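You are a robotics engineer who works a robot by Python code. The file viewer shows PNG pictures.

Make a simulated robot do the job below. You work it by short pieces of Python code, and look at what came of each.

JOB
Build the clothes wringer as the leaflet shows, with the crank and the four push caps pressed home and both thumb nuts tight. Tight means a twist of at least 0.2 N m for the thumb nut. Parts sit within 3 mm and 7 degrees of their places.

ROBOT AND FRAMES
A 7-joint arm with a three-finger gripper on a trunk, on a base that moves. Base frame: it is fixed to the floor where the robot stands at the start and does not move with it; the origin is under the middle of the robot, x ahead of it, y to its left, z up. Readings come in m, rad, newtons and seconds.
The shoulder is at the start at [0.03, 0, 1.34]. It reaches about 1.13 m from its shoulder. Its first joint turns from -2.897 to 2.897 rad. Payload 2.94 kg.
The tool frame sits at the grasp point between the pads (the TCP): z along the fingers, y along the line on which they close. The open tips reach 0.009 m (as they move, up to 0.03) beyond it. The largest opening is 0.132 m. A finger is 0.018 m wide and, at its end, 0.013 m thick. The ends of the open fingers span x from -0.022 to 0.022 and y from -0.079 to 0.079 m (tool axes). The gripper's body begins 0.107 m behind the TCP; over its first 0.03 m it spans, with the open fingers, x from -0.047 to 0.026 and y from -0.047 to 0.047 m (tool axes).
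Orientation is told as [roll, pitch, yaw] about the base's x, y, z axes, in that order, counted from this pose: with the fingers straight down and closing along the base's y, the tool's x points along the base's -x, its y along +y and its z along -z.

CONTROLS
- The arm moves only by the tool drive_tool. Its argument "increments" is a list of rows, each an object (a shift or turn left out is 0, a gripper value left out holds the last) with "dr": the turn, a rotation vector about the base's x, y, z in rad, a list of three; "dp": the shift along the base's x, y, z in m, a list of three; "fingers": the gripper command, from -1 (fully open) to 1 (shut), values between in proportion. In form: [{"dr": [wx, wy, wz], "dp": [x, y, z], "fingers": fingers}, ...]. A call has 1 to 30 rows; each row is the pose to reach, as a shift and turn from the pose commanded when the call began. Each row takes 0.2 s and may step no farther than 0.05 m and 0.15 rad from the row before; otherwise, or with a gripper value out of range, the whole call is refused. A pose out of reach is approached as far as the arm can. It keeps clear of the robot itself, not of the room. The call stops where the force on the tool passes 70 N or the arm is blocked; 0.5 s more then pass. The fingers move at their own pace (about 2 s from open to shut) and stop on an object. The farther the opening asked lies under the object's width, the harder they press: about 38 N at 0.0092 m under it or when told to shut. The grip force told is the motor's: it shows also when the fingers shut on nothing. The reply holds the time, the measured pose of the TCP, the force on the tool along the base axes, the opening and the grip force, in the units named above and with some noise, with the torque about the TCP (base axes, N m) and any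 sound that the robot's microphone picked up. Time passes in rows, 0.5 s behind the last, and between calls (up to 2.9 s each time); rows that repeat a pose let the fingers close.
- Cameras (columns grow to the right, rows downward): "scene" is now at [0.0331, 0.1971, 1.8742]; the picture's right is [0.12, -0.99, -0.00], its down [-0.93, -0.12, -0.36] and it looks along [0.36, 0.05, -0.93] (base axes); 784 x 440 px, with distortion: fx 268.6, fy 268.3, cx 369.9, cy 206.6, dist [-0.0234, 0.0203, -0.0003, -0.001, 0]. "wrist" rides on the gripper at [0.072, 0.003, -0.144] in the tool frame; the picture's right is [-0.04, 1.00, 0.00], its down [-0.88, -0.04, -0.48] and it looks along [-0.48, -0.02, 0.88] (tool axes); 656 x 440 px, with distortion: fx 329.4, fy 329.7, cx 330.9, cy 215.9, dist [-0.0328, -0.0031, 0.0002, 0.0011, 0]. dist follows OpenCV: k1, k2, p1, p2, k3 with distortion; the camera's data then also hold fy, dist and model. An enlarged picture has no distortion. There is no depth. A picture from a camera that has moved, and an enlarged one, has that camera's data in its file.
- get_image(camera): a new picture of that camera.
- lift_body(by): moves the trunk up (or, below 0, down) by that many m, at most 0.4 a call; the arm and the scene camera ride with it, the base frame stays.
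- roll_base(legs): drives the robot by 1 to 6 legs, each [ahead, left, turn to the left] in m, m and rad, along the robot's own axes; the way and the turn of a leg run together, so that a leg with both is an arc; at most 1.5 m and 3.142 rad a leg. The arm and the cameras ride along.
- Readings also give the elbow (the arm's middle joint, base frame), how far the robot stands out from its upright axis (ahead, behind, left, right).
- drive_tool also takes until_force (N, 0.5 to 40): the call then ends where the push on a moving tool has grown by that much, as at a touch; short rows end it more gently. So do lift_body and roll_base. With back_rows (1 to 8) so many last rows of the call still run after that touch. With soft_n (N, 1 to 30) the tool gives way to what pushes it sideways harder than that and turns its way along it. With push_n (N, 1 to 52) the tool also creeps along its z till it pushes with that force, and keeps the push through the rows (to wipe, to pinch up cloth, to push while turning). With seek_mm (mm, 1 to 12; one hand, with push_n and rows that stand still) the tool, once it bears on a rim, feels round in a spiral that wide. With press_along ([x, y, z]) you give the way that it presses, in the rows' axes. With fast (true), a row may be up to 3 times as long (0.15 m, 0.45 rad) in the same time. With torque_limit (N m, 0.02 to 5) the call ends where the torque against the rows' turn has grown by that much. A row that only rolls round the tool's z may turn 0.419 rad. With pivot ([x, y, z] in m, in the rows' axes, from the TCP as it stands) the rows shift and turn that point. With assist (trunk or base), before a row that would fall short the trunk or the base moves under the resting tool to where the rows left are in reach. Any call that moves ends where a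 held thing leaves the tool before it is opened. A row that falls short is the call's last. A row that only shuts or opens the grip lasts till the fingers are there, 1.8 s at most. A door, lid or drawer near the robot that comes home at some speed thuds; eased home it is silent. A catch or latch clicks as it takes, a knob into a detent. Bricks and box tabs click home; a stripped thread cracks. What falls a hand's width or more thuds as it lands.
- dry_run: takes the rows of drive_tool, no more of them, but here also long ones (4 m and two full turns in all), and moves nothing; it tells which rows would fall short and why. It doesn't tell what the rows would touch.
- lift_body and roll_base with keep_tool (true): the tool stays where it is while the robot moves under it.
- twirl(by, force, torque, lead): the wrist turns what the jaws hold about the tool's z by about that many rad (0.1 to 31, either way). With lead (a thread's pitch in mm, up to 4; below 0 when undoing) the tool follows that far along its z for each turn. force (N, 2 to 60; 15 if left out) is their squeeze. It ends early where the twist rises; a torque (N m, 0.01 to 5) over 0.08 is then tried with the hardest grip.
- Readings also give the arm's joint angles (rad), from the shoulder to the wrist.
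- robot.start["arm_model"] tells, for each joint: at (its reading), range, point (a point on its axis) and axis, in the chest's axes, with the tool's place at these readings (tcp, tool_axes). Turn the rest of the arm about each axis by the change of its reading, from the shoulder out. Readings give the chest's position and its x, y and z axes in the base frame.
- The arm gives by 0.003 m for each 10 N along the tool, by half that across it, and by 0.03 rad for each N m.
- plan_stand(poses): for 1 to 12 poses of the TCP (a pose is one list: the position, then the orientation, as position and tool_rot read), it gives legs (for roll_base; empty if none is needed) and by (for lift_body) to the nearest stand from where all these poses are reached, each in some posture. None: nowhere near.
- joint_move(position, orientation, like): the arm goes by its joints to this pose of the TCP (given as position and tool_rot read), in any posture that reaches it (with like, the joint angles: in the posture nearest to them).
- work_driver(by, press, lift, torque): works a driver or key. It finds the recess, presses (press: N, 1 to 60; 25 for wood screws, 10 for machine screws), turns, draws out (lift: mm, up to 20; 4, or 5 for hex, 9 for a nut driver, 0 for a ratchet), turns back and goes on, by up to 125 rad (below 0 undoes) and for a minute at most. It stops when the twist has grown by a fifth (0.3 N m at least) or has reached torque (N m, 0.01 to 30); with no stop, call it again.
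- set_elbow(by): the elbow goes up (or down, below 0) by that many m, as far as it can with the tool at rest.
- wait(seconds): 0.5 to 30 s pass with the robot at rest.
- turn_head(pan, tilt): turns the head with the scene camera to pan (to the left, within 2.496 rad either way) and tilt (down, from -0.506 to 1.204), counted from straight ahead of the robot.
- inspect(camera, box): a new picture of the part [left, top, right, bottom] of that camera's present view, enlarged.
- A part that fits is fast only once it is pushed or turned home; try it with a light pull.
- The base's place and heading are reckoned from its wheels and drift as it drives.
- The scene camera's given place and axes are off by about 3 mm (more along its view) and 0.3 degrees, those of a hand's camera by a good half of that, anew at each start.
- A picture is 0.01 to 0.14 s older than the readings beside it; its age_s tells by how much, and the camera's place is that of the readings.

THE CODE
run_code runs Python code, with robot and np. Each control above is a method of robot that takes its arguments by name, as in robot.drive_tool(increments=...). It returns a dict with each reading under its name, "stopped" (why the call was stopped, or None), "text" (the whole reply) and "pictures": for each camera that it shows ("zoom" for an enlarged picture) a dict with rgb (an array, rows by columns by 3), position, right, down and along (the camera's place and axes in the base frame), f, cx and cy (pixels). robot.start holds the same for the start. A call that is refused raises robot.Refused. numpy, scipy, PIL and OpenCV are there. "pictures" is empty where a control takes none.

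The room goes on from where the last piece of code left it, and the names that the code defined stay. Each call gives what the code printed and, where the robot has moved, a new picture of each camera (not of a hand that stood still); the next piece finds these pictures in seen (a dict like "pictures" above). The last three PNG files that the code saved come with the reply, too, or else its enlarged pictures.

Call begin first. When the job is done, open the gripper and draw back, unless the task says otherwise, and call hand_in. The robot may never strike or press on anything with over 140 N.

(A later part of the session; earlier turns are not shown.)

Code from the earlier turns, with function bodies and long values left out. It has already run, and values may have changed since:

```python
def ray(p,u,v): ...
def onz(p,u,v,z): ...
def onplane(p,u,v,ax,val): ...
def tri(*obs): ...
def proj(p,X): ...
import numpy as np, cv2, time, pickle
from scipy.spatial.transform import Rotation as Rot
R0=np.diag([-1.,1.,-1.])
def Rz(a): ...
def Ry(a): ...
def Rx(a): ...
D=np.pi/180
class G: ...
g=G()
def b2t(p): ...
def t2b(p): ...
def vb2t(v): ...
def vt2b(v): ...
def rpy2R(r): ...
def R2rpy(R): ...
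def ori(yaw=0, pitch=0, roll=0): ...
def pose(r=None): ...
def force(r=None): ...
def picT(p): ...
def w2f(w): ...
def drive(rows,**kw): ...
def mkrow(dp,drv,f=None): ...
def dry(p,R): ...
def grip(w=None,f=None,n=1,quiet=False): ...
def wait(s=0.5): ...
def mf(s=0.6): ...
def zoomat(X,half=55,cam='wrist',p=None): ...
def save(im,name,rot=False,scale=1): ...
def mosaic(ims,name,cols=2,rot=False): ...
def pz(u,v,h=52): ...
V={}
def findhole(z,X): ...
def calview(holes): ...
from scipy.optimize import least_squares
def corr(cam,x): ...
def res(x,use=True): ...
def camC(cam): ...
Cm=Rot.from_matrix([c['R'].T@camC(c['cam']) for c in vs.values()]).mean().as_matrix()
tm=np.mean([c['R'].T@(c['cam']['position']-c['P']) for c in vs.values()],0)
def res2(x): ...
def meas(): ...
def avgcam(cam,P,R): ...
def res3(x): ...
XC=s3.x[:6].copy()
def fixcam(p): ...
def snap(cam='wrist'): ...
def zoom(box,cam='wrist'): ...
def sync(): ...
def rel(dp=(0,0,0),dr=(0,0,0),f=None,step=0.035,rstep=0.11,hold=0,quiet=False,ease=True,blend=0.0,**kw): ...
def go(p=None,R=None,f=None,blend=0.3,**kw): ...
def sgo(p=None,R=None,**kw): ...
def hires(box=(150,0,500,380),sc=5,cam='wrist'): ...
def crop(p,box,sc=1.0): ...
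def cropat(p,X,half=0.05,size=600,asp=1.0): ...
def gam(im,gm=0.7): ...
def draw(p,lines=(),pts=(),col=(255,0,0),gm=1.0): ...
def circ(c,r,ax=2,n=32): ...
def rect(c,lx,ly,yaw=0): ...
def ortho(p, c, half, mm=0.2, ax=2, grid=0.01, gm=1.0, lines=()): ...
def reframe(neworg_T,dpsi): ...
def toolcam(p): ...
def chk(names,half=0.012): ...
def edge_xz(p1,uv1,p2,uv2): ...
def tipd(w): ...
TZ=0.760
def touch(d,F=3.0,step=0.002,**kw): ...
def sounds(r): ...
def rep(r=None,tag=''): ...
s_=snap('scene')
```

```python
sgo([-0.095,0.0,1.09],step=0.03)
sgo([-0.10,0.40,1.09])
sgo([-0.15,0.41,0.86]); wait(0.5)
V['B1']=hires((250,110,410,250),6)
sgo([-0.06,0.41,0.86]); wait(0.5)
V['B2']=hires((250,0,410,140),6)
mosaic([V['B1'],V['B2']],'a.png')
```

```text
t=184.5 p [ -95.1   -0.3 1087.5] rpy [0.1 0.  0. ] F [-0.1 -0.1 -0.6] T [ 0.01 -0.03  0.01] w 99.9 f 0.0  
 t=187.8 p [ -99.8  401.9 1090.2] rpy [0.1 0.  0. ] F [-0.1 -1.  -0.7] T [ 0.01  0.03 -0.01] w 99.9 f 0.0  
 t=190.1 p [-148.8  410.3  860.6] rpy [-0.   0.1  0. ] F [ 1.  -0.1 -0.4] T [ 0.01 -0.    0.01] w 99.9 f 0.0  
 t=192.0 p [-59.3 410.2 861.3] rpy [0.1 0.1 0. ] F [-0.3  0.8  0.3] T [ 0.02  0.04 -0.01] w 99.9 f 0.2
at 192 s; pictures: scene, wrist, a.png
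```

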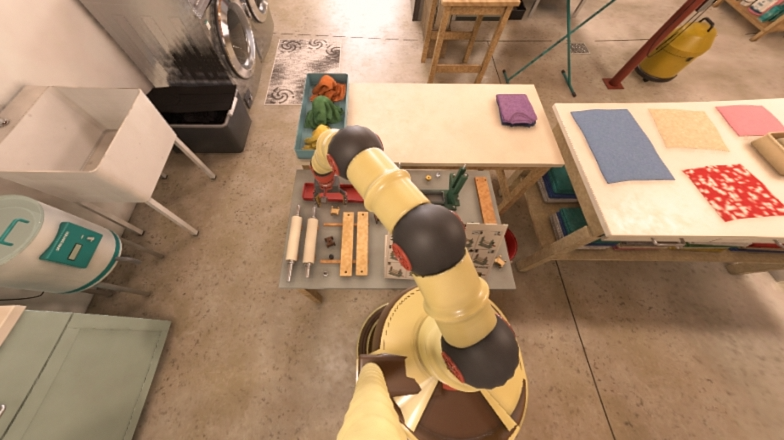

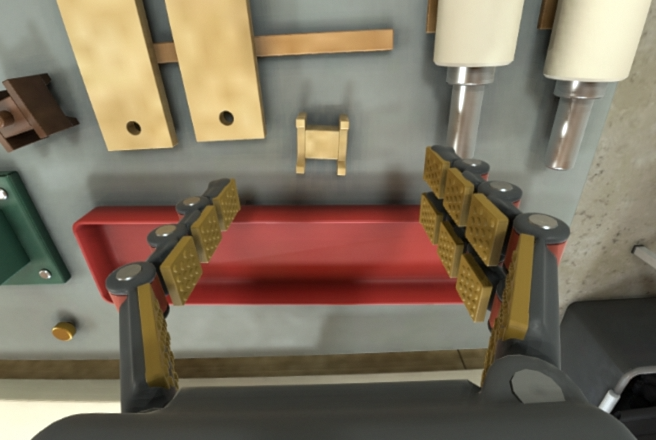

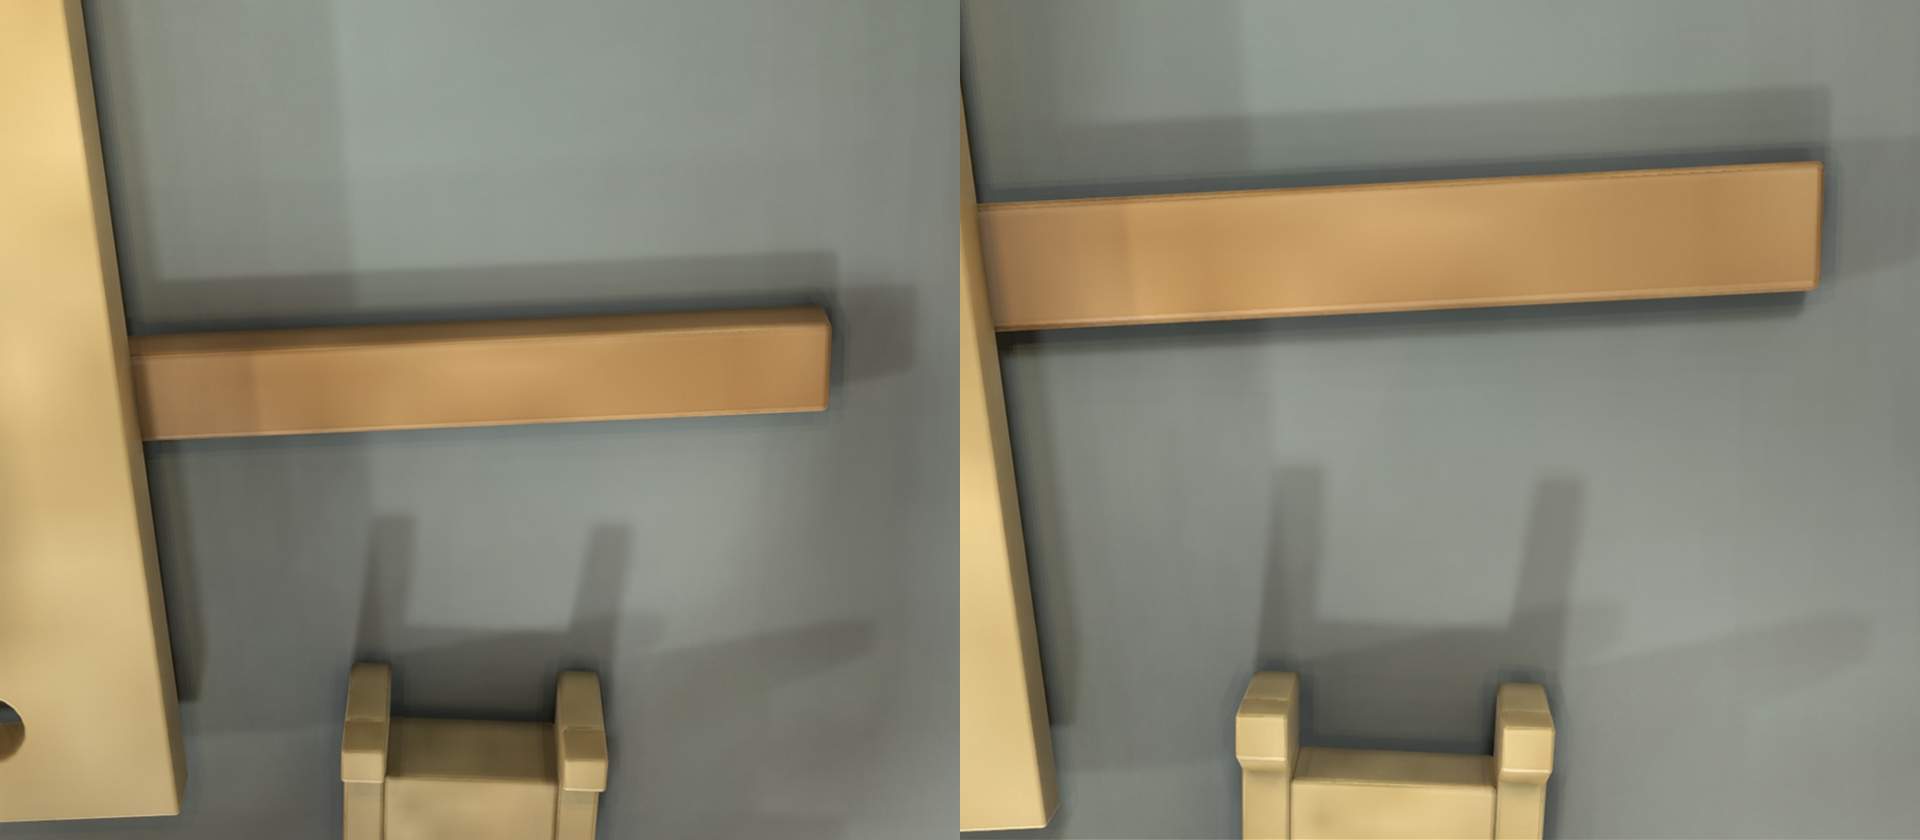

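```python
Bc=np.array([-0.068,0.407,0.775])
V['B2']=zoomat(Bc,55)
sgo([-0.07,0.37,0.86],ori(90,0,0)); wait(0.5)
V['B3']=zoomat(Bc,55)
sgo([-0.07,0.32,0.85],ori(90,0,0)); wait(0.5)
V['B4']=zoomat(Bc,55)
mosaic([V['B2'],V['B3'],V['B4']],'a.png')
```

```text
t=196.1 p [-70.2 369.7 861. ] rpy [ 0.5 -0.2 90. ] F [ 0.2 -0.4  0.1] T [ 0.03  0.04 -0.02] w 99.9 f 0.0  
 t=198.1 p [-69.4 320.1 848.9] rpy [-0.1 -0.1 90. ] F [-0.2 -0.6  0.5] T [-0.05  0.01  0.  ] w 99.9 f 0.0
at 199 s; pictures: scene, wrist, a.png
```

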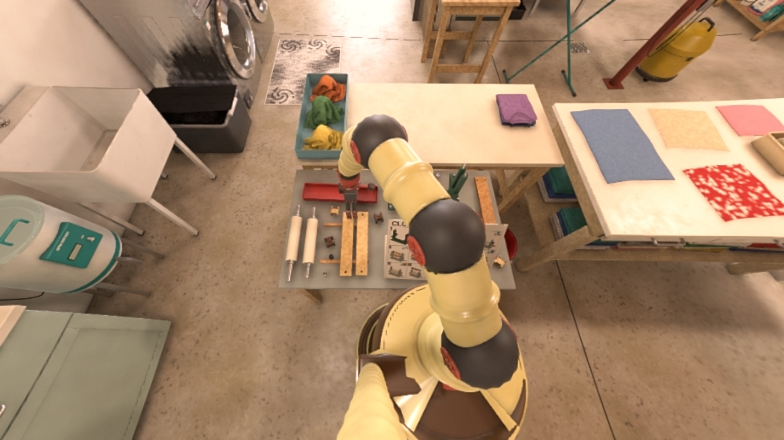

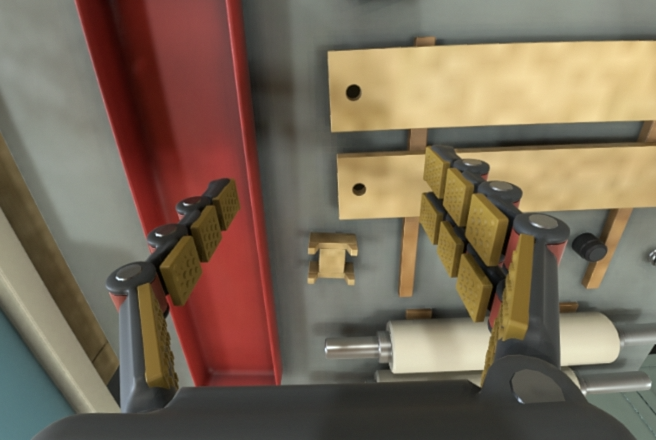

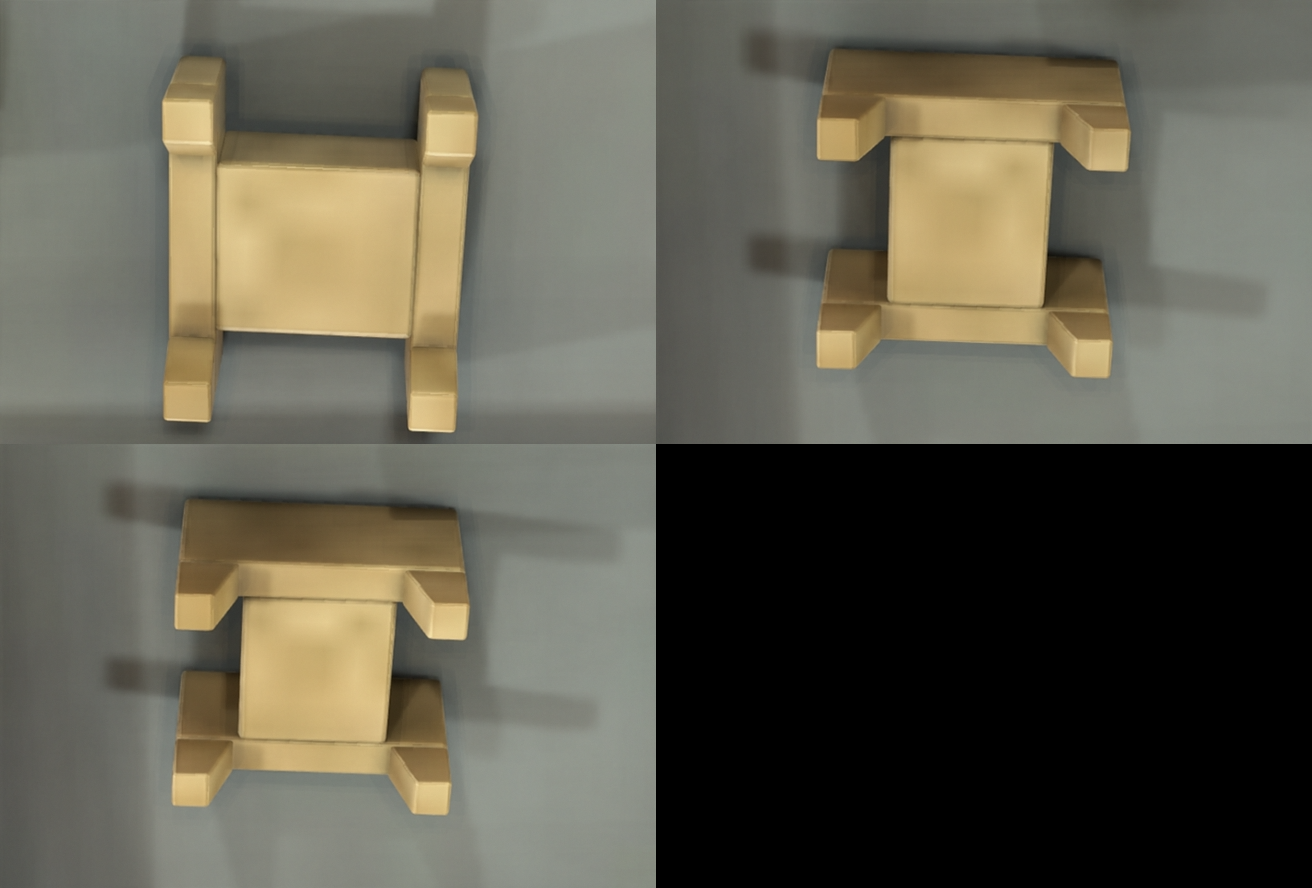

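```python
B2,B3,B4=V['B2'],V['B3'],V['B4']
def T(*o):
    X,e=tri(*o); print(np.round(X*1000,1),np.round(e*1000,2)); return X
h=[T((B2,163,99),(B3,474,129),(B4,468,159)),T((B2,477,112),(B3,454,377),(B4,448,370)),T((B2,456,431),(B3,161,368),(B4,173,361)),T((B2,164,420),(B3,162,118),(B4,176,150))]
b=[T((B2,217,165),(B3,397,142),(B4,395,158)),T((B2,418,172),(B3,388,307),(B4,386,297)),T((B2,412,336),(B3,232,302),(B4,239,293)),T((B2,216,328),(B3,234,137),(B4,243,154))]
def quad(h):
    h=np.array(h); c=h.mean(0); ey=(h[1]-h[0]+h[2]-h[3])/2; ex=(h[3]-h[0]+h[2]-h[1])/2
    yaw=(np.arctan2(ex[1],ex[0])+np.arctan2(-ey[0],ey[1]))/2/D
    print('c',np.round(c*1000,1),'lx %.1f ly %.1f yaw %.1f'%(np.linalg.norm(ex)*1000,np.linalg.norm(ey)*1000,yaw)); return c,yaw
quad(h); quad(b)
T((B3,173,49),(B4,186,55))
```

```text
[-86.4 389.9 786.5] [0.43 0.23 0.29]
[-83.5 424.3 786.6] [0.41 0.19 0.25]
[-46.1 421.2 786.5] [0.42 0.08 0.36]
[-49.2 386.5 786.9] [0.45 0.13 0.36]
[-77.2 394.5 778.9] [0.56 0.28 0.33]
[-75.4 417.7 778.9] [0.56 0.27 0.42]
[-55.2 416.5 778.2] [0.31 0.1  0.25]
[-57.2 392.9 778.7] [0.14 0.03 0.17]
c [-66.3 405.5 786.6] lx 37.5 ly 34.7 yaw -5.0
c [-66.2 405.4 778.7] lx 20.2 ly 23.5 yaw -4.4
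[-49.2 387.1 762.4] [0.18 0.18]
at 199 s; pictures: none, as the robot has not moved
```

```python
def drypath(poses):
    p0,Rc=g.cmd
    rows=[mkrow(np.array(p)-p0,Rot.from_matrix(R@Rc.T).as_rotvec()) for p,R in poses]
    return robot.dry_run(increments=rows)['text']
def tcp_for_tip(tip,R,w): return np.array(tip,float)-R[:,2]*tipd(w)
Rg=ori(175.2,25); Rp=ori(180,25)
Pg=tcp_for_tip([-0.0663,0.4055,TZ+0.012],Rg,0.035)
PL=tcp_for_tip([0,0.13,0.8595+0.012],Rp,0.035); PR=PL*[1,-1,1]
up=np.array([0,0,1.])
print(drypath([([-0.07,0.36,0.9],ori(130,10)),(Pg+0.08*up,Rg),(Pg,Rg),(Pg+0.33*up,Rg),(PL+0.22*up,Rp),(PL,Rp)]))
print(drypath([([-0.07,0.36,0.9],ori(130,10)),(Pg+0.08*up,Rg),(Pg,Rg),(Pg+0.33*up,Rg),(PR+0.22*up,Rp),(PR,Rp)]))
print(g.last['joint angles'])
```

```text
every row is in reach
every row is in reach
[-0.456, 0.864, 0.627, 1.216, 0.005, 0.426, -1.112]
at 199 s; pictures: scene, wrist
```

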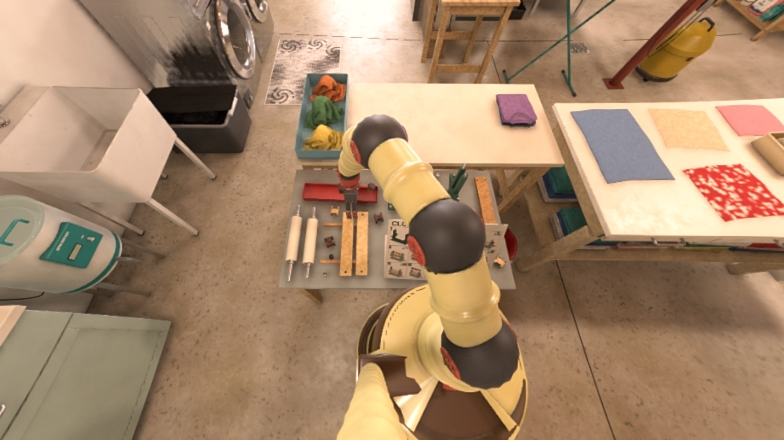

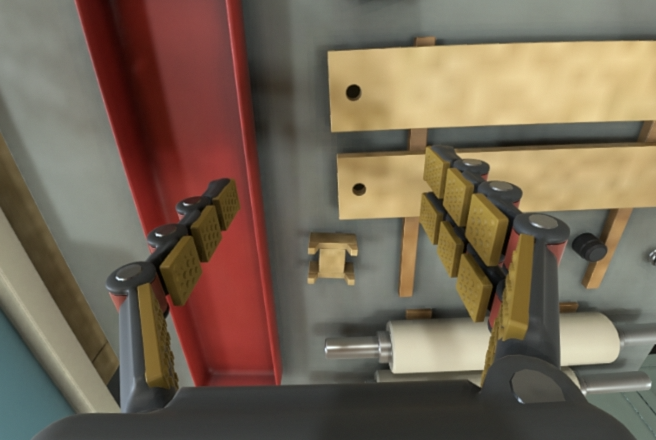

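```python
sgo([-0.07,0.37,0.88],ori(130,10),f=w2f(0.045))
sgo(Pg+0.04*up,Rg); wait(0.5); print(g.last['joint angles'])
def lblock(c,yaw):
    c=np.array(c,float); return [rect(c+[0,0,0.0267],0.0378,0.035,yaw),rect(c+[0,0,0.0187],0.0204,0.0235,yaw)]
z=zoomat(Bc,70); save(draw(z,lblock([-0.0663,0.4055,TZ],-4.8)),'a.png')
```

```text
t=200.7 p [-70.6 368.9 880.3] rpy [ -0.1   9.7 130.2] F [-0.9 -0.4 -0.2] T [-0.01 -0.01 -0.01] w 45.2 f 0.1  
 t=203.2 p [-78.8 405.3 839.2] rpy [  0.1  24.8 175. ] F [ 0.2 -0.1  0.3] T [-0.01 -0.02 -0.02] w 45.2 f 0.0  
[-0.709, 0.721, 0.998, 1.023, -1.302, 0.319, -1.098]
at 204 s; pictures: scene, wrist, a.png
```

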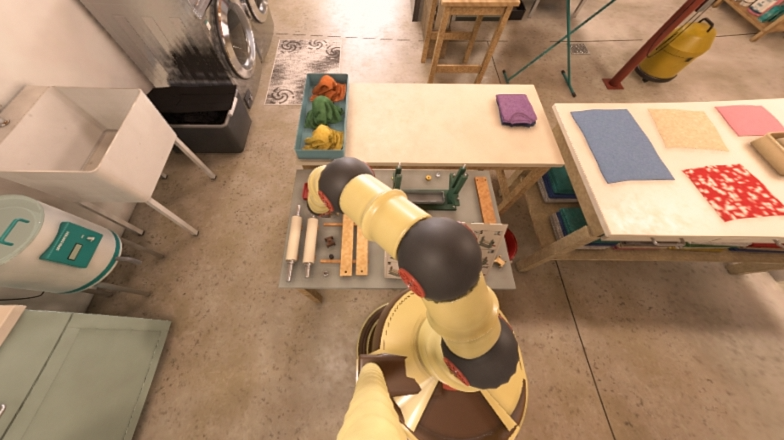

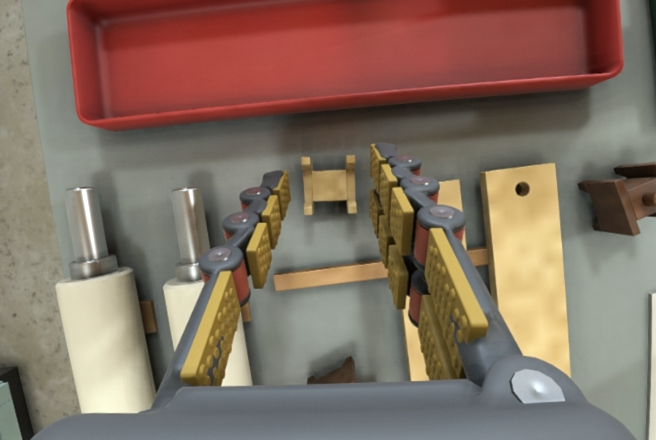

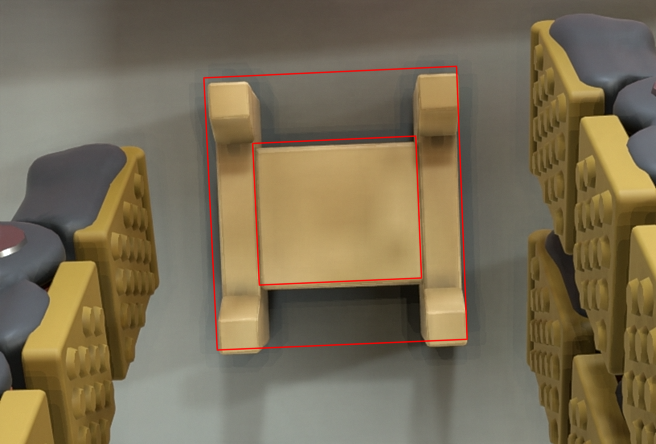

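```python
r=go(Pg+[-0.0007,-0.0003,0],until_force=5,step=0.005,ease=False)
if not r['stopped']:
    grip(0.026,n=2); Pgr,Rgr=pose()
    sgo(g.cmd[0]+0.05*up,step=0.015); wait(0.5)
    P,R=pose(); c=np.array([-0.067,0.4052,TZ])+P-Pgr
    z=zoomat(c+0.02*up,70); V['G1']=z; save(draw(z,lblock(c,-4.8)),'a.png',scale=1.5)
```

```text
t=206.0 p [-77.6 405.1 800.4] rpy [  0.1  24.8 175. ] F [-0.4  0.3  0.5] T [-0.02  0.03  0.02] w 45.2 f 0.1  
 t=207.3 p [-77.4 405.3 800.3] rpy [  0.5  24.6 175.6] F [ 1.   0.4 -0.3] T [0.   0.01 0.01] w 34.6 f 29.5  mean force: [0.18, -0.16, 0.12]
 t=209.0 p [-78.  405.6 849. ] rpy [  0.5  24.6 175.6] F [1.  0.3 0.7] T [-0.01 -0.02  0.02] w 34.6 f 29.1
at 209 s; pictures: scene, wrist, a.png
```

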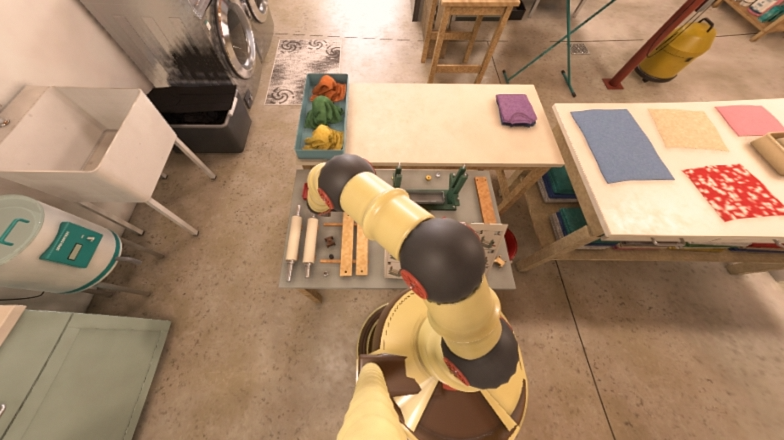

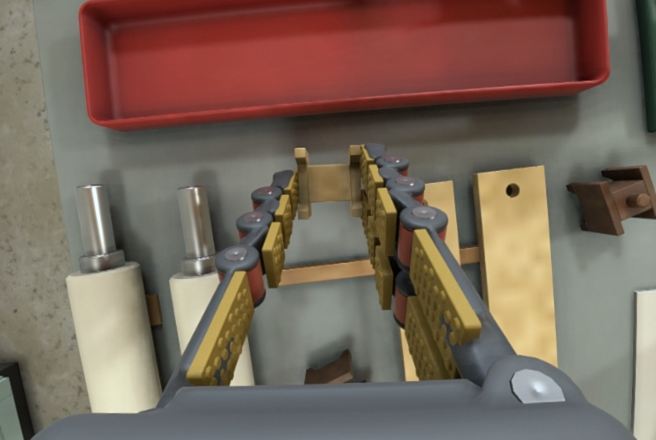

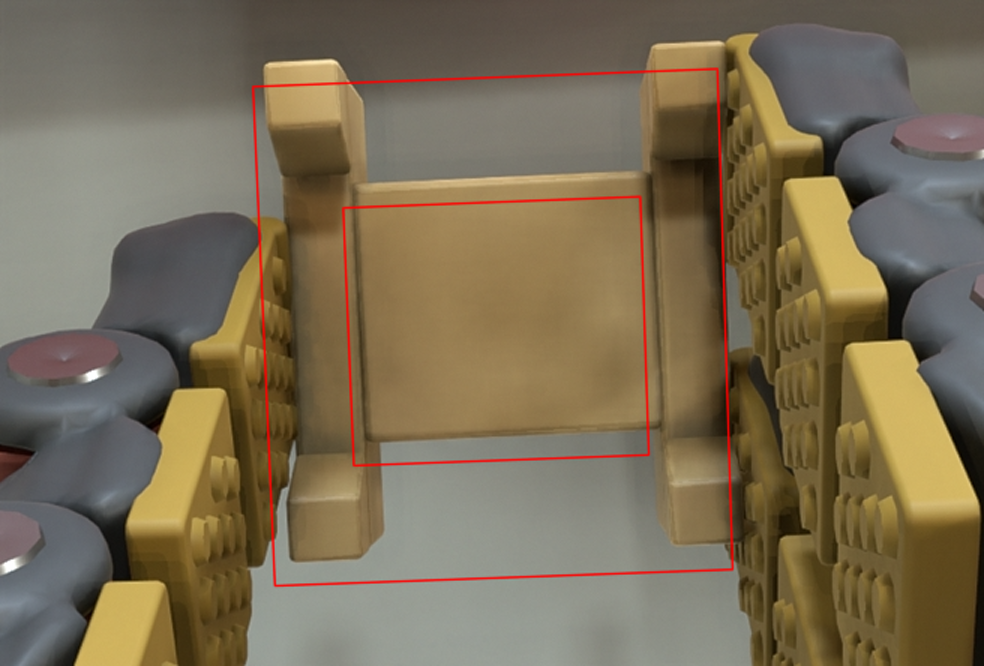

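```python
CAMT=corr(dict(position=tm,right=Cm[:,0],down=Cm[:,1],along=Cm[:,2]),XC)   # camera in tool frame
def toolpose_of(p):
    # tool pose consistent with the camera data of picture p
    R=camC(p)@camC(CAMT).T; P=p['position']-R@CAMT['position']; return P,R
def pnp(p,model,uv,c0,R0_,sr=2*D,sz=0.002,spx=2.0):
    model=np.array(model,float); uv=np.array(uv,float)
    def f(x):
        X=(Rot.from_rotvec(x[3:]).as_matrix()@R0_@model.T).T+c0+x[:3]
        return np.concatenate([((proj(p,X)-uv)/spx).ravel(),x[3:]/sr,x[:3]/np.array([0.01,0.01,sz])])
    s=least_squares(f,np.zeros(6)); x=s.x
    print('pnp shift mm',np.round(x[:3]*1000,2),'rot deg',np.round(x[3:]/D,2),'rms px',np.round(np.sqrt(np.mean(s.fun[:-6]**2))*spx,2))
    return c0+x[:3],Rot.from_rotvec(x[3:]).as_matrix()@R0_
def inhand(p,c,Ro):
    P,R=toolpose_of(p); return R.T@(c-P),R.T@Ro
def tool_for(held,c,Ro):
    R=Ro@held[1].T; return np.array(c,float)-R@held[0],R
def held_world(p,held):
    P,R=toolpose_of(p); return P+R@held[0],R@held[1]
LBM=[[0.0188,0.0174,0.0267],[0.0188,-0.0174,0.0267],[-0.0188,-0.0174,0.0267],[-0.0188,0.0174,0.0267],[0.0102,0.01175,0.0187],[0.0102,-0.01175,0.0187],[-0.0102,-0.01175,0.0187],[-0.0102,0.01175,0.0187]]
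uv=np.array([(264,62),(722,40),(742,543),(290,561),(356,184),(651,171),(662,428),(366,441)])/1.5
cb,Rb=pnp(V['G1'],LBM,uv,c,Rz(-4.8*D))
held=inhand(V['G1'],cb,Rb); print(held[0],R2rpy(Rb@R0)/D)
Pp,Rp=tool_for(held,[0,0.13,0.8595],np.eye(3)); print(Pp,R2rpy(Rp)/D)
sgo([g.cmd[0][0],g.cmd[0][1],1.11])
sgo([Pp[0],Pp[1],1.11],Rp)
sgo(Pp+up*(1.045-0.8595)); wait(0.5); print(g.last['joint angles'])
def slotlines(y,z=1.001):
    return [rect([-0.0205,y,z],0.013,0.0215),rect([0.0205,y,z],0.013,0.0215),circ([-0.02,y,1.0136],0.002),circ([0.02,y,1.0317],0.002)]
z=zoomat([0,0.13,1.02],75); cb,Rb=held_world(z,held); print(cb)
save(draw(z,slotlines(0.13),gm=0.7),'a.png',scale=1.5)
```

```text
pnp shift mm [ 1.79 -1.63 -0.1 ] rot deg [-1.29  0.06  0.4 ] rms px 0.9
[-0.0064  0.0004  0.0421] [-1.2911 -0.0389 -4.3985]
[-0.0117  0.1298  0.9004] [ -1.0189  24.5459 179.35  ]
 t=211.9 p [ -79.   405.9 1109. ] rpy [  0.2  24.8 175.2] F [ 0.4 -1.   0.2] T [-0.02  0.03 -0.01] w 34.6 f 29.3  
 t=215.2 p [ -11.4  130.5 1109.4] rpy [ -1.2  24.5 179.4] F [-0.2  0.   0.5] T [-0.01 -0.04 -0.02] w 34.6 f 30.0  
 t=215.8 p [ -11.9  129.9 1085.4] rpy [ -1.3  24.6 179.2] F [ 0.5  0.2 -0.8] T [-0.01  0.   -0.01] w 34.6 f 29.8  
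[-0.155, 0.342, 0.524, 1.806, -0.89, 0.063, -2.094]
[-0.0005  0.1311  1.0449]
at 216 s; pictures: scene, wrist, a.png
```

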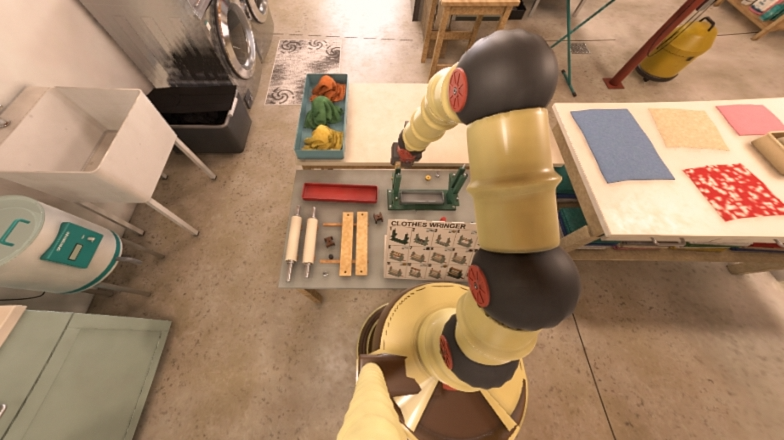

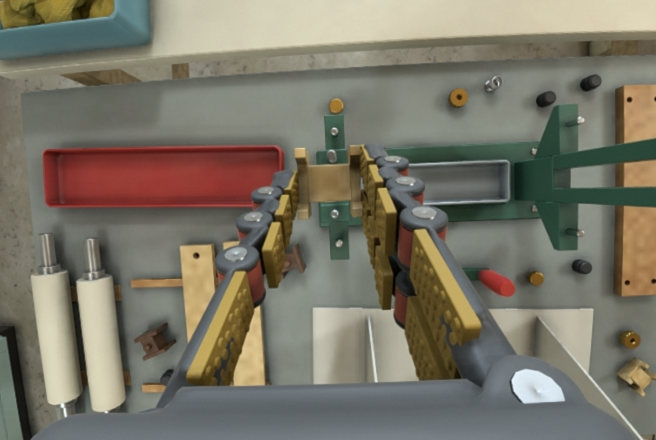

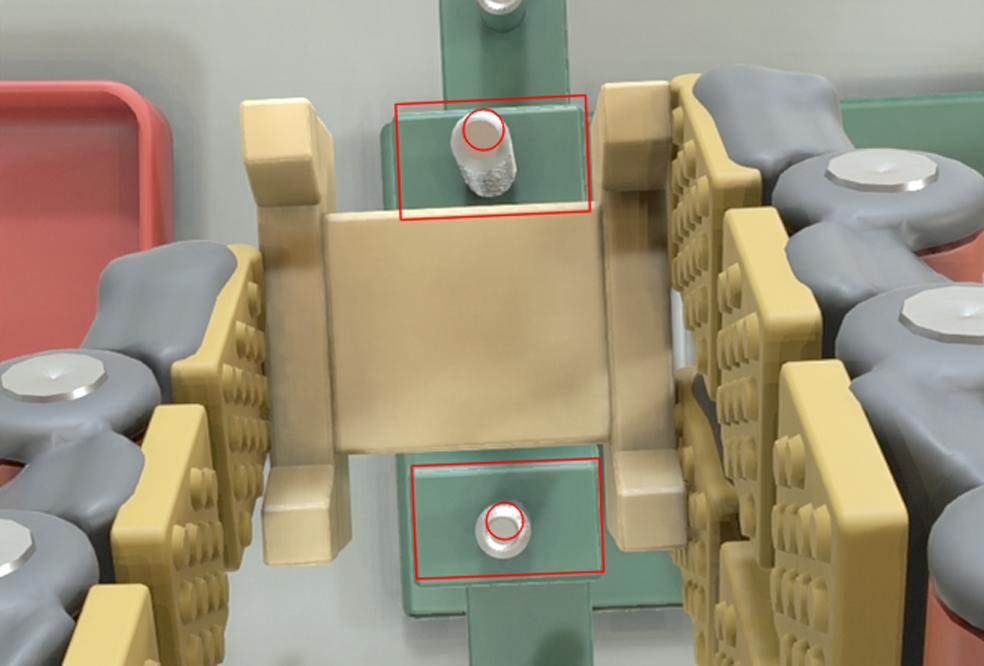

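```python
rel([0,-0.0008,-0.040],step=0.01); wait(0.5)
z=zoomat([0,0.13,1.0],75); cb,Rb=held_world(z,held); print(cb)
save(draw(draw(z,slotlines(0.13),gm=0.7),[rect(cb,0.0378,0.0235)],col=(0,0,255)),'a.png',scale=1.5)
```

```text
t=218.1 p [ -13.6  129.  1046.1] rpy [ -1.3  24.5 179.4] F [-0.3  0.6 -0.1] T [-0.02 -0.04 -0.02] w 34.6 f 30.4  
[-0.0016  0.1295  1.0054]
at 219 s; pictures: scene, wrist, a.png
```

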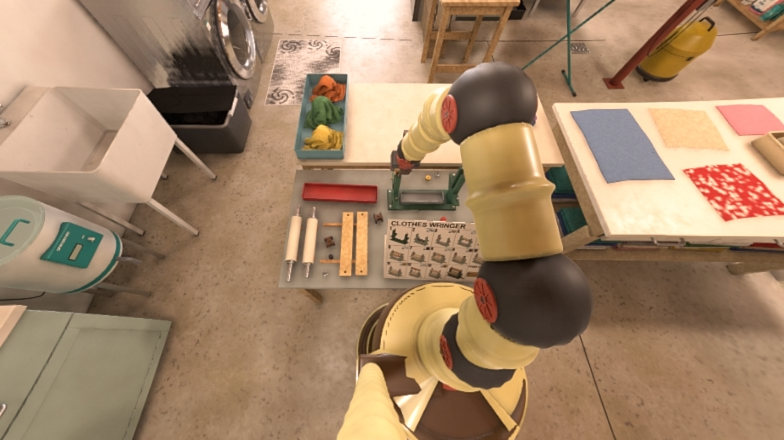

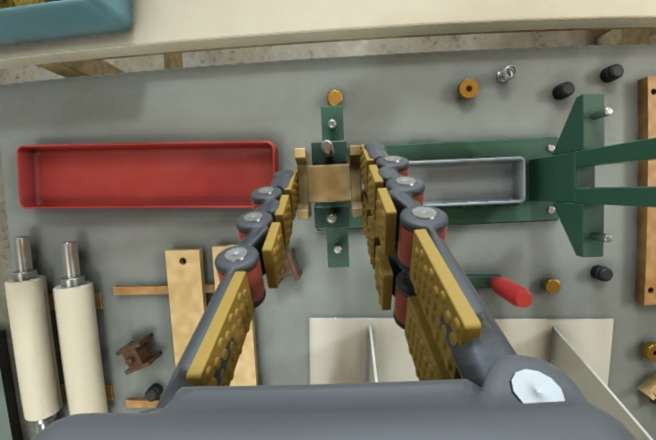

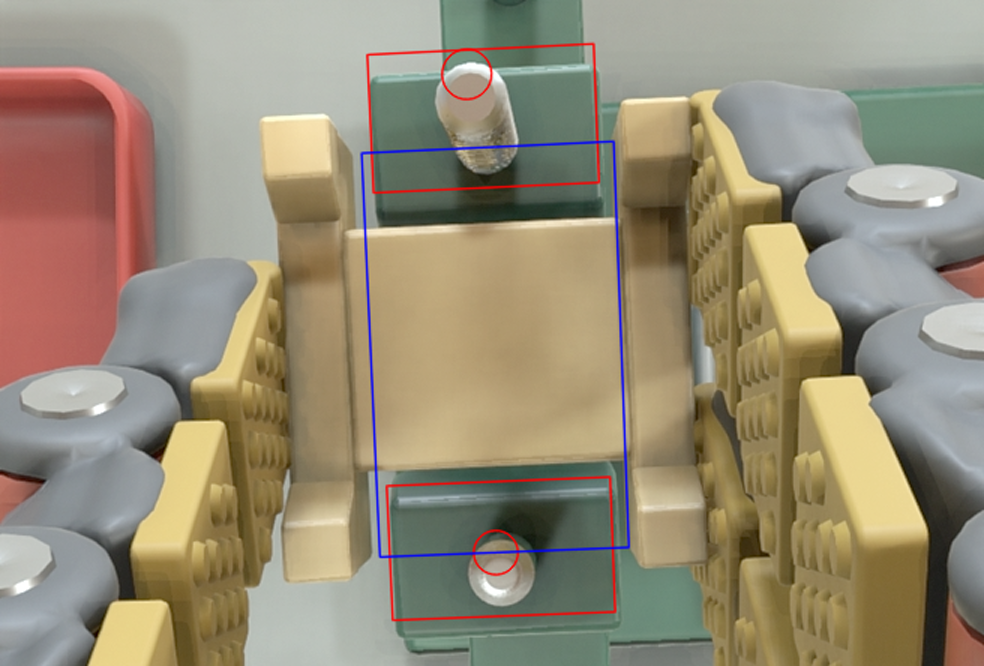

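```python
def blockz(): 
    P,R=pose(); return P+R@held[0]
def slide(zend,F=6,stage=0.025):
    while True:
        zb=(g.cmd[0]+g.cmd[1]@held[0])[2]; d=min(stage,zb-zend)
        if d<0.0005: break
        r=rel([0,0,-d],step=0.004,ease=False,until_force=F)
        print('   part',np.round(blockz()*1000,1),r['joint angles'])
        if r['stopped']: break
    return r
r=slide(0.90)
```

```text
t=220.5 p [ -12.8  129.4 1021.5] rpy [ -1.3  24.5 179.4] F [ 0.5 -0.3  0. ] T [-0.02 -0.02  0.  ] w 34.6 f 30.5  
   part [ -1.2 129.8 980.6] [-0.154, 0.234, 0.958, 1.489, -1.011, 0.058, -1.976]
 t=222.9 p [-12.7 128.9 996.8] rpy [ -1.1  24.4 179.3] F [-1.5  0.4 -0.4] T [-0.01  0.01 -0.01] w 34.6 f 29.1  
   part [ -1.1 129.2 955.9] [-0.152, 0.227, 1.075, 1.382, -1.037, 0.056, -1.951]
 t=224.8 p [-14.2 128.8 969.9] rpy [ -1.2  24.5 179.3] F [-0.3  0.7 -0.1] T [-0.   -0.02  0.03] w 34.6 f 29.7  
   part [ -2.5 129.2 929. ] [-0.154, 0.218, 1.194, 1.272, -1.059, 0.056, -1.927]
 t=226.6 p [-12.2 128.4 946.8] rpy [ -1.2  24.5 179.3] F [ 0.3 -0.5 -0.1] T [-0.04  0.01 -0.01] w 34.6 f 29.5  
   part [ -0.6 128.8 905.9] [-0.154, 0.23, 1.286, 1.169, -1.079, 0.056, -1.908]
 t=227.4 p [-13.2 128.8 941.6] rpy [ -1.2  24.5 179.3] F [ 0.5 -0.5  0.1] T [ 0.02 -0.03  0.01] w 34.6 f 29.7  
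   part [ -1.5 129.1 900.7] [-0.152, 0.234, 1.304, 1.148, -1.082, 0.054, -1.904]
at 227 s; pictures: scene, wrist
```

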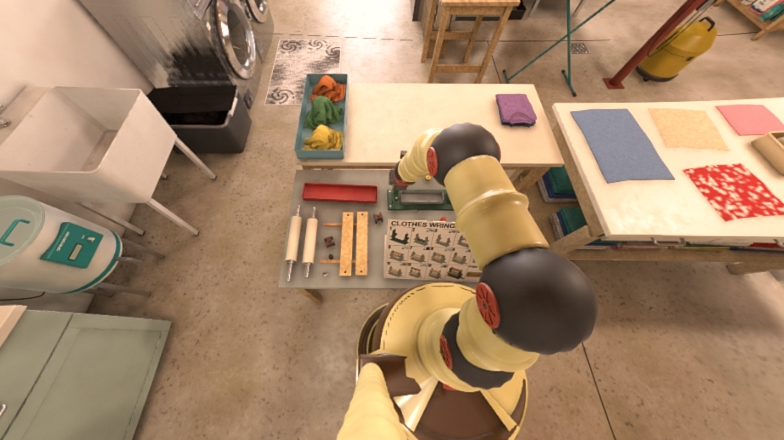

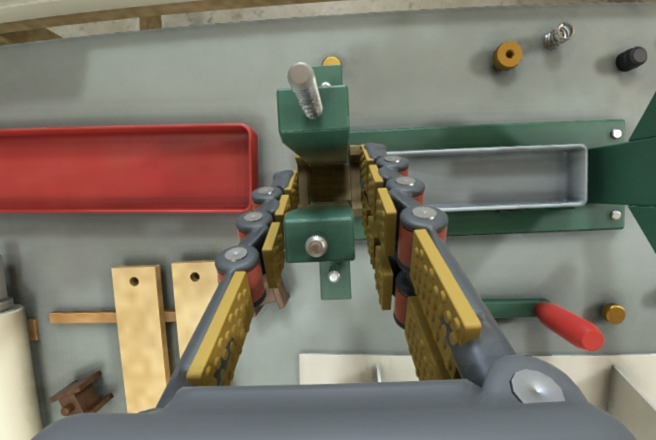

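```python
r=slide(0.866,F=4)
if not r['stopped']:
    touch([0,0,-0.010],F=4,step=0.001); print(blockz(), mf())
```

```text
t=229.2 p [-13.8 128.1 916. ] rpy [ -1.2  24.5 179.3] F [-0.1  0.3 -0.5] T [ 0.02 -0.02  0.01] w 34.6 f 29.6  
   part [ -2.2 128.4 875.1] [-0.152, 0.257, 1.386, 1.044, -1.1, 0.054, -1.887]
 t=230.2 p [-13.5 128.  908. ] rpy [ -1.4  24.5 179.4] F [ 0.8  0.3 -0.3] T [0.   0.   0.03] w 34.6 f 29.5  
   part [ -1.9 128.5 867.1] [-0.152, 0.271, 1.41, 1.005, -1.105, 0.054, -1.881]
 t=233.0 p [-12.5 129.3 900.7] rpy [ -1.3  24.5 179.3] F [-1.3  0.5  2.3] T [-0.03 -0.04  0.02] w 34.6 f 30.3 stopped in row 10: TOUCH 
[-0.0009  0.1297  0.8598] [0.3777 0.5817 2.3   ]
at 234 s; pictures: scene, wrist
```

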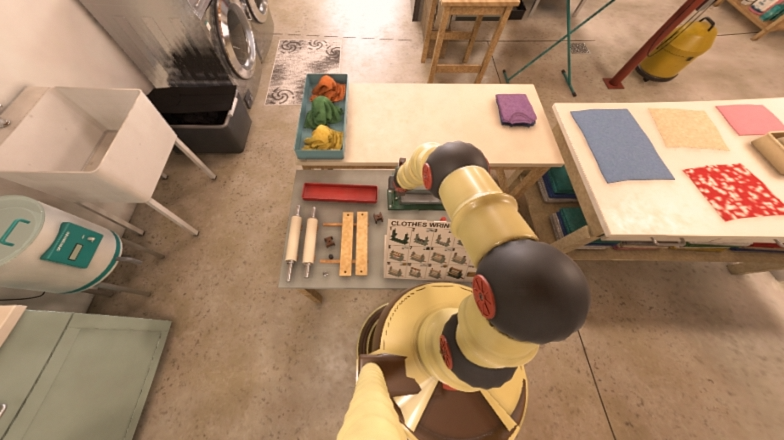

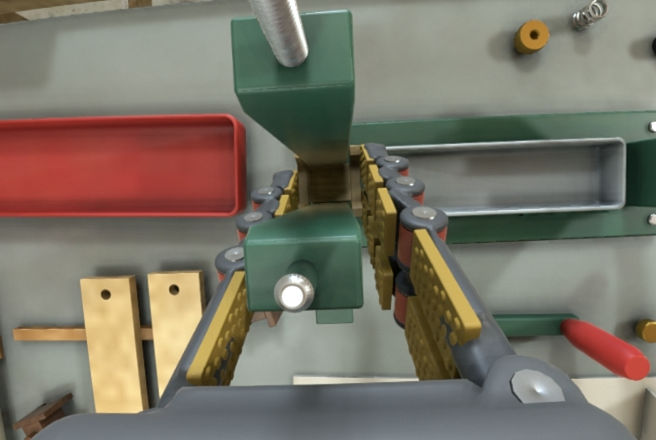

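```python
grip(0.050,n=2)
sgo(g.cmd[0]+0.05*up,step=0.015); sgo(g.cmd[0]+0.17*up,step=0.03)
z=zoomat([0,0.13,0.88],50); save(gam(z['rgb']),'a.png')
sgo([-0.10,0.0,1.16],ori(90,0))
sgo([-0.28,-0.33,1.13],ori(0,0)); wait(0.5)
V['R0']=snap()
```

```text
t=234.5 p [-12.7 129.3 898.9] rpy [ -1.2  24.5 179.3] F [ 0.3 -1.  -0.9] T [0.02 0.04 0.02] w 50.0 f 0.1  mean force: [-0.34, 0.43, 0.81]
 t=236.1 p [-12.2 130.  949.9] rpy [ -1.3  24.6 179.3] F [-0.3  0.2 -0.6] T [-0.03 -0.01  0.01] w 50.0 f 0.1  
 t=238.1 p [  -9.5  128.4 1121.2] rpy [ -1.1  24.5 179.3] F [0.4 0.6 0.5] T [ 0.03  0.04 -0.01] w 50.0 f 0.1  
 t=242.0 p [-102.3    0.5 1159.7] rpy [ 0.2  0.2 89.9] F [-0.  -0.1 -0.5] T [-0.02  0.02 -0.01] w 50.0 f 0.0  
 t=246.5 p [-279.9 -329.3 1129.2] rpy [ 0.1 -0.2  0.1] F [-0.   0.5 -0.2] T [ 0.03 -0.01  0.  ] w 50.0 f 0.0
at 247 s; pictures: scene, wrist, a.png
```

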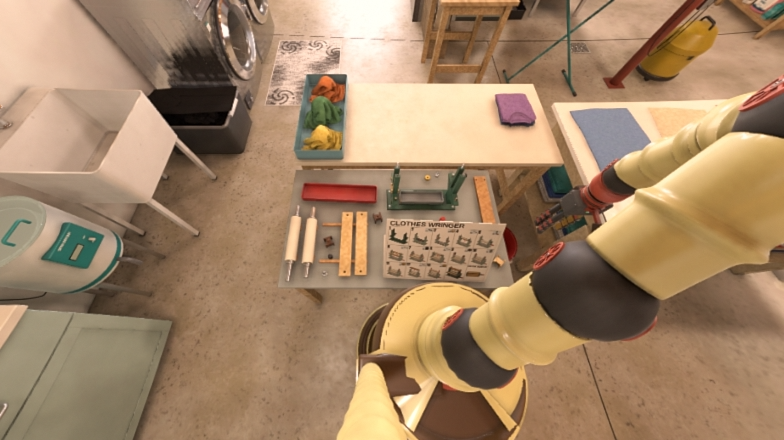

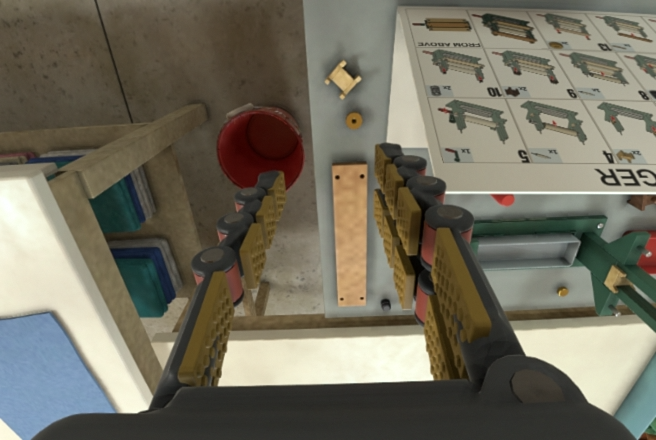

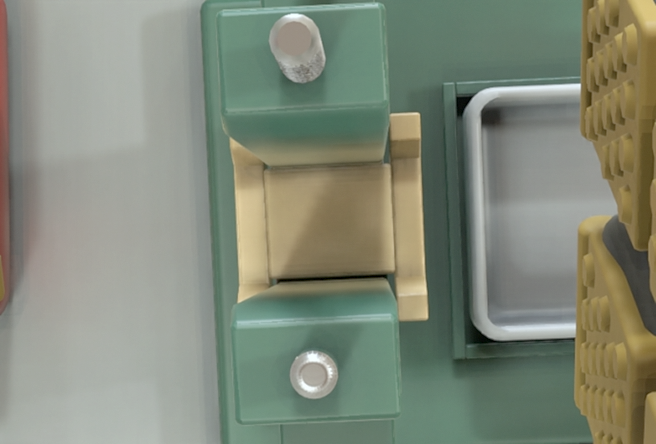

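```python
w=V['R0']; s_=snap('scene')
c2=onz(w,343,79,0.78); print('block',c2,'nut',onz(w,354,120,0.775))
print('leaflet bottom',onz(w,398,6,0.76),'top',tri((w,441,193),(s_,505,224)),'plate',onz(w,387,148,0.762))
print('side table corner',tri((w,42,167),(s_,603,237)))
V['C1']=zoomat(c2,55)
sgo([-0.30,-0.34,0.93],ori(0,0)); wait(0.5)
V['C2']=zoomat(c2,55)
mosaic([V['C1'],V['C2']],'a.png')
```

```text
block [-0.3018 -0.3092  0.78  ] nut [-0.2433 -0.294   0.775 ]
leaflet bottom [-0.3886 -0.2331  0.76  ] top (array([-0.2399, -0.2411,  1.0335]), array([0., 0.])) plate [-0.1942 -0.2409  0.762 ]
side table corner (array([-0.2004, -0.7828,  0.7988]), array([0.0009, 0.0009]))
 t=249.1 p [-302.2 -339.4  929.9] rpy [0.1 0.2 0.1] F [0.  0.2 0.8] T [-0.01 -0.03 -0.02] w 50.0 f 0.0
at 250 s; pictures: scene, wrist, a.png
```

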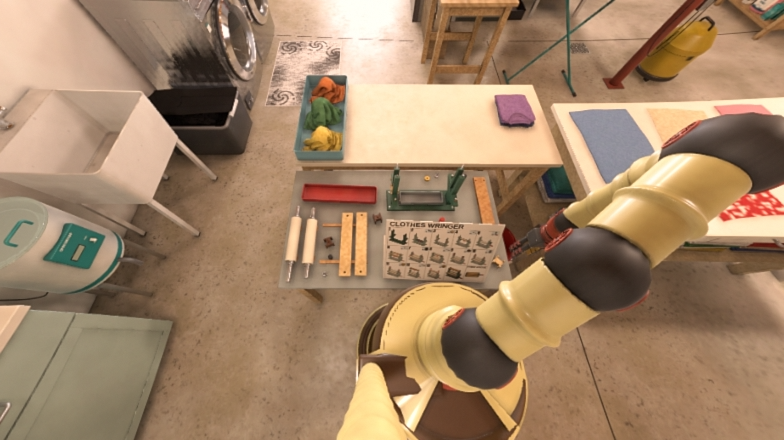

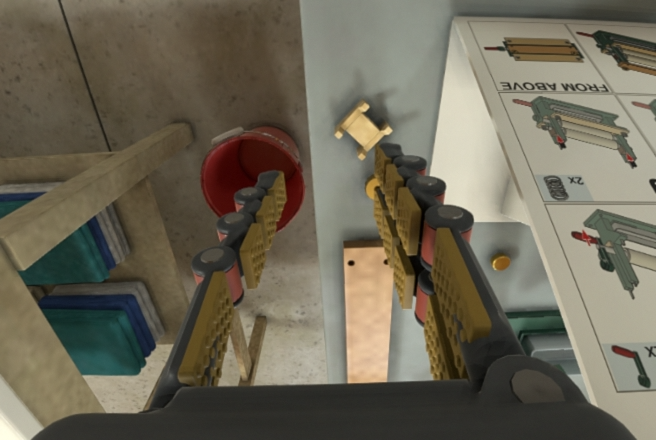

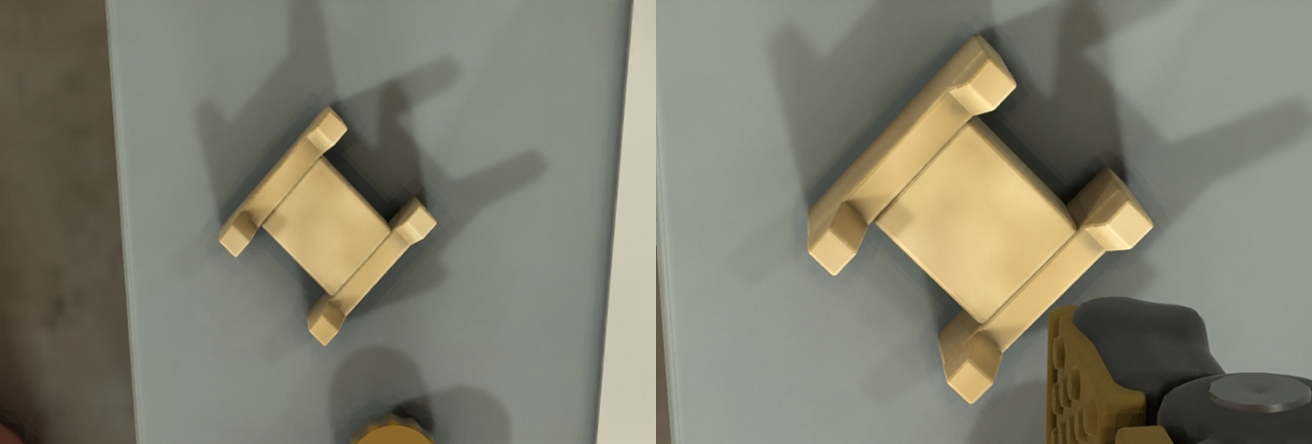

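```python
uv=[(316,404),(153,252),(333,57),(497,225),(326,323),(219,225),(316,125),(422,231)]
cb,Rb=pnp(V['C2'],LBM,uv,np.array([-0.302,-0.309,TZ]),Rz(-45*D),sz=0.0005,sr=5*D)
yw=R2rpy(Rb@R0)[2]/D; print(cb,yw)
Rg=ori(yw,25); Pg=tcp_for_tip([cb[0],cb[1],TZ+0.012],Rg,0.035)
Rp=ori(180,25)
print(drypath([(Pg+0.08*up,Rg),(Pg,Rg),(Pg+0.35*up,Rg),([-0.1,-0.25,1.14],ori(-115,20)),(PR+0.22*up,Rp),(PR,Rp)]))
sgo(Pg+0.10*up+[0,-0.02,0],Rg,f=w2f(0.045))
sgo(Pg+0.04*up); wait(0.5)
z=zoomat(cb+0.02*up,70); save(draw(z,lblock([cb[0],cb[1],TZ],yw)),'a.png')
```

```text
pnp shift mm [ 1.27 -0.85 -0.32] rot deg [ 0.03 -0.08 -0.3 ] rms px 1.81
[-0.3007 -0.3099  0.7597] -45.30415032393129
would fall short: row 5, 6 (row 5: joint 7 at its end (1 is at the shoulder); short by 0.01 m and 0.401 rad; another posture of the arm reaches the last pose; with assist the robot looks for a place from which the rows are in reach)
 t=252.2 p [-291.6 -340.3  898.1] rpy [ -0.2  24.9 -45.6] F [0.1 0.1 0. ] T [-0.01 -0.04 -0.01] w 44.9 f 0.0  
 t=253.0 p [-289.2 -320.3  837.7] rpy [ -0.3  25.3 -45.3] F [-0.1 -0.3 -0.2] T [0.02 0.02 0.01] w 44.9 f 0.1
at 254 s; pictures: scene, wrist, a.png
```

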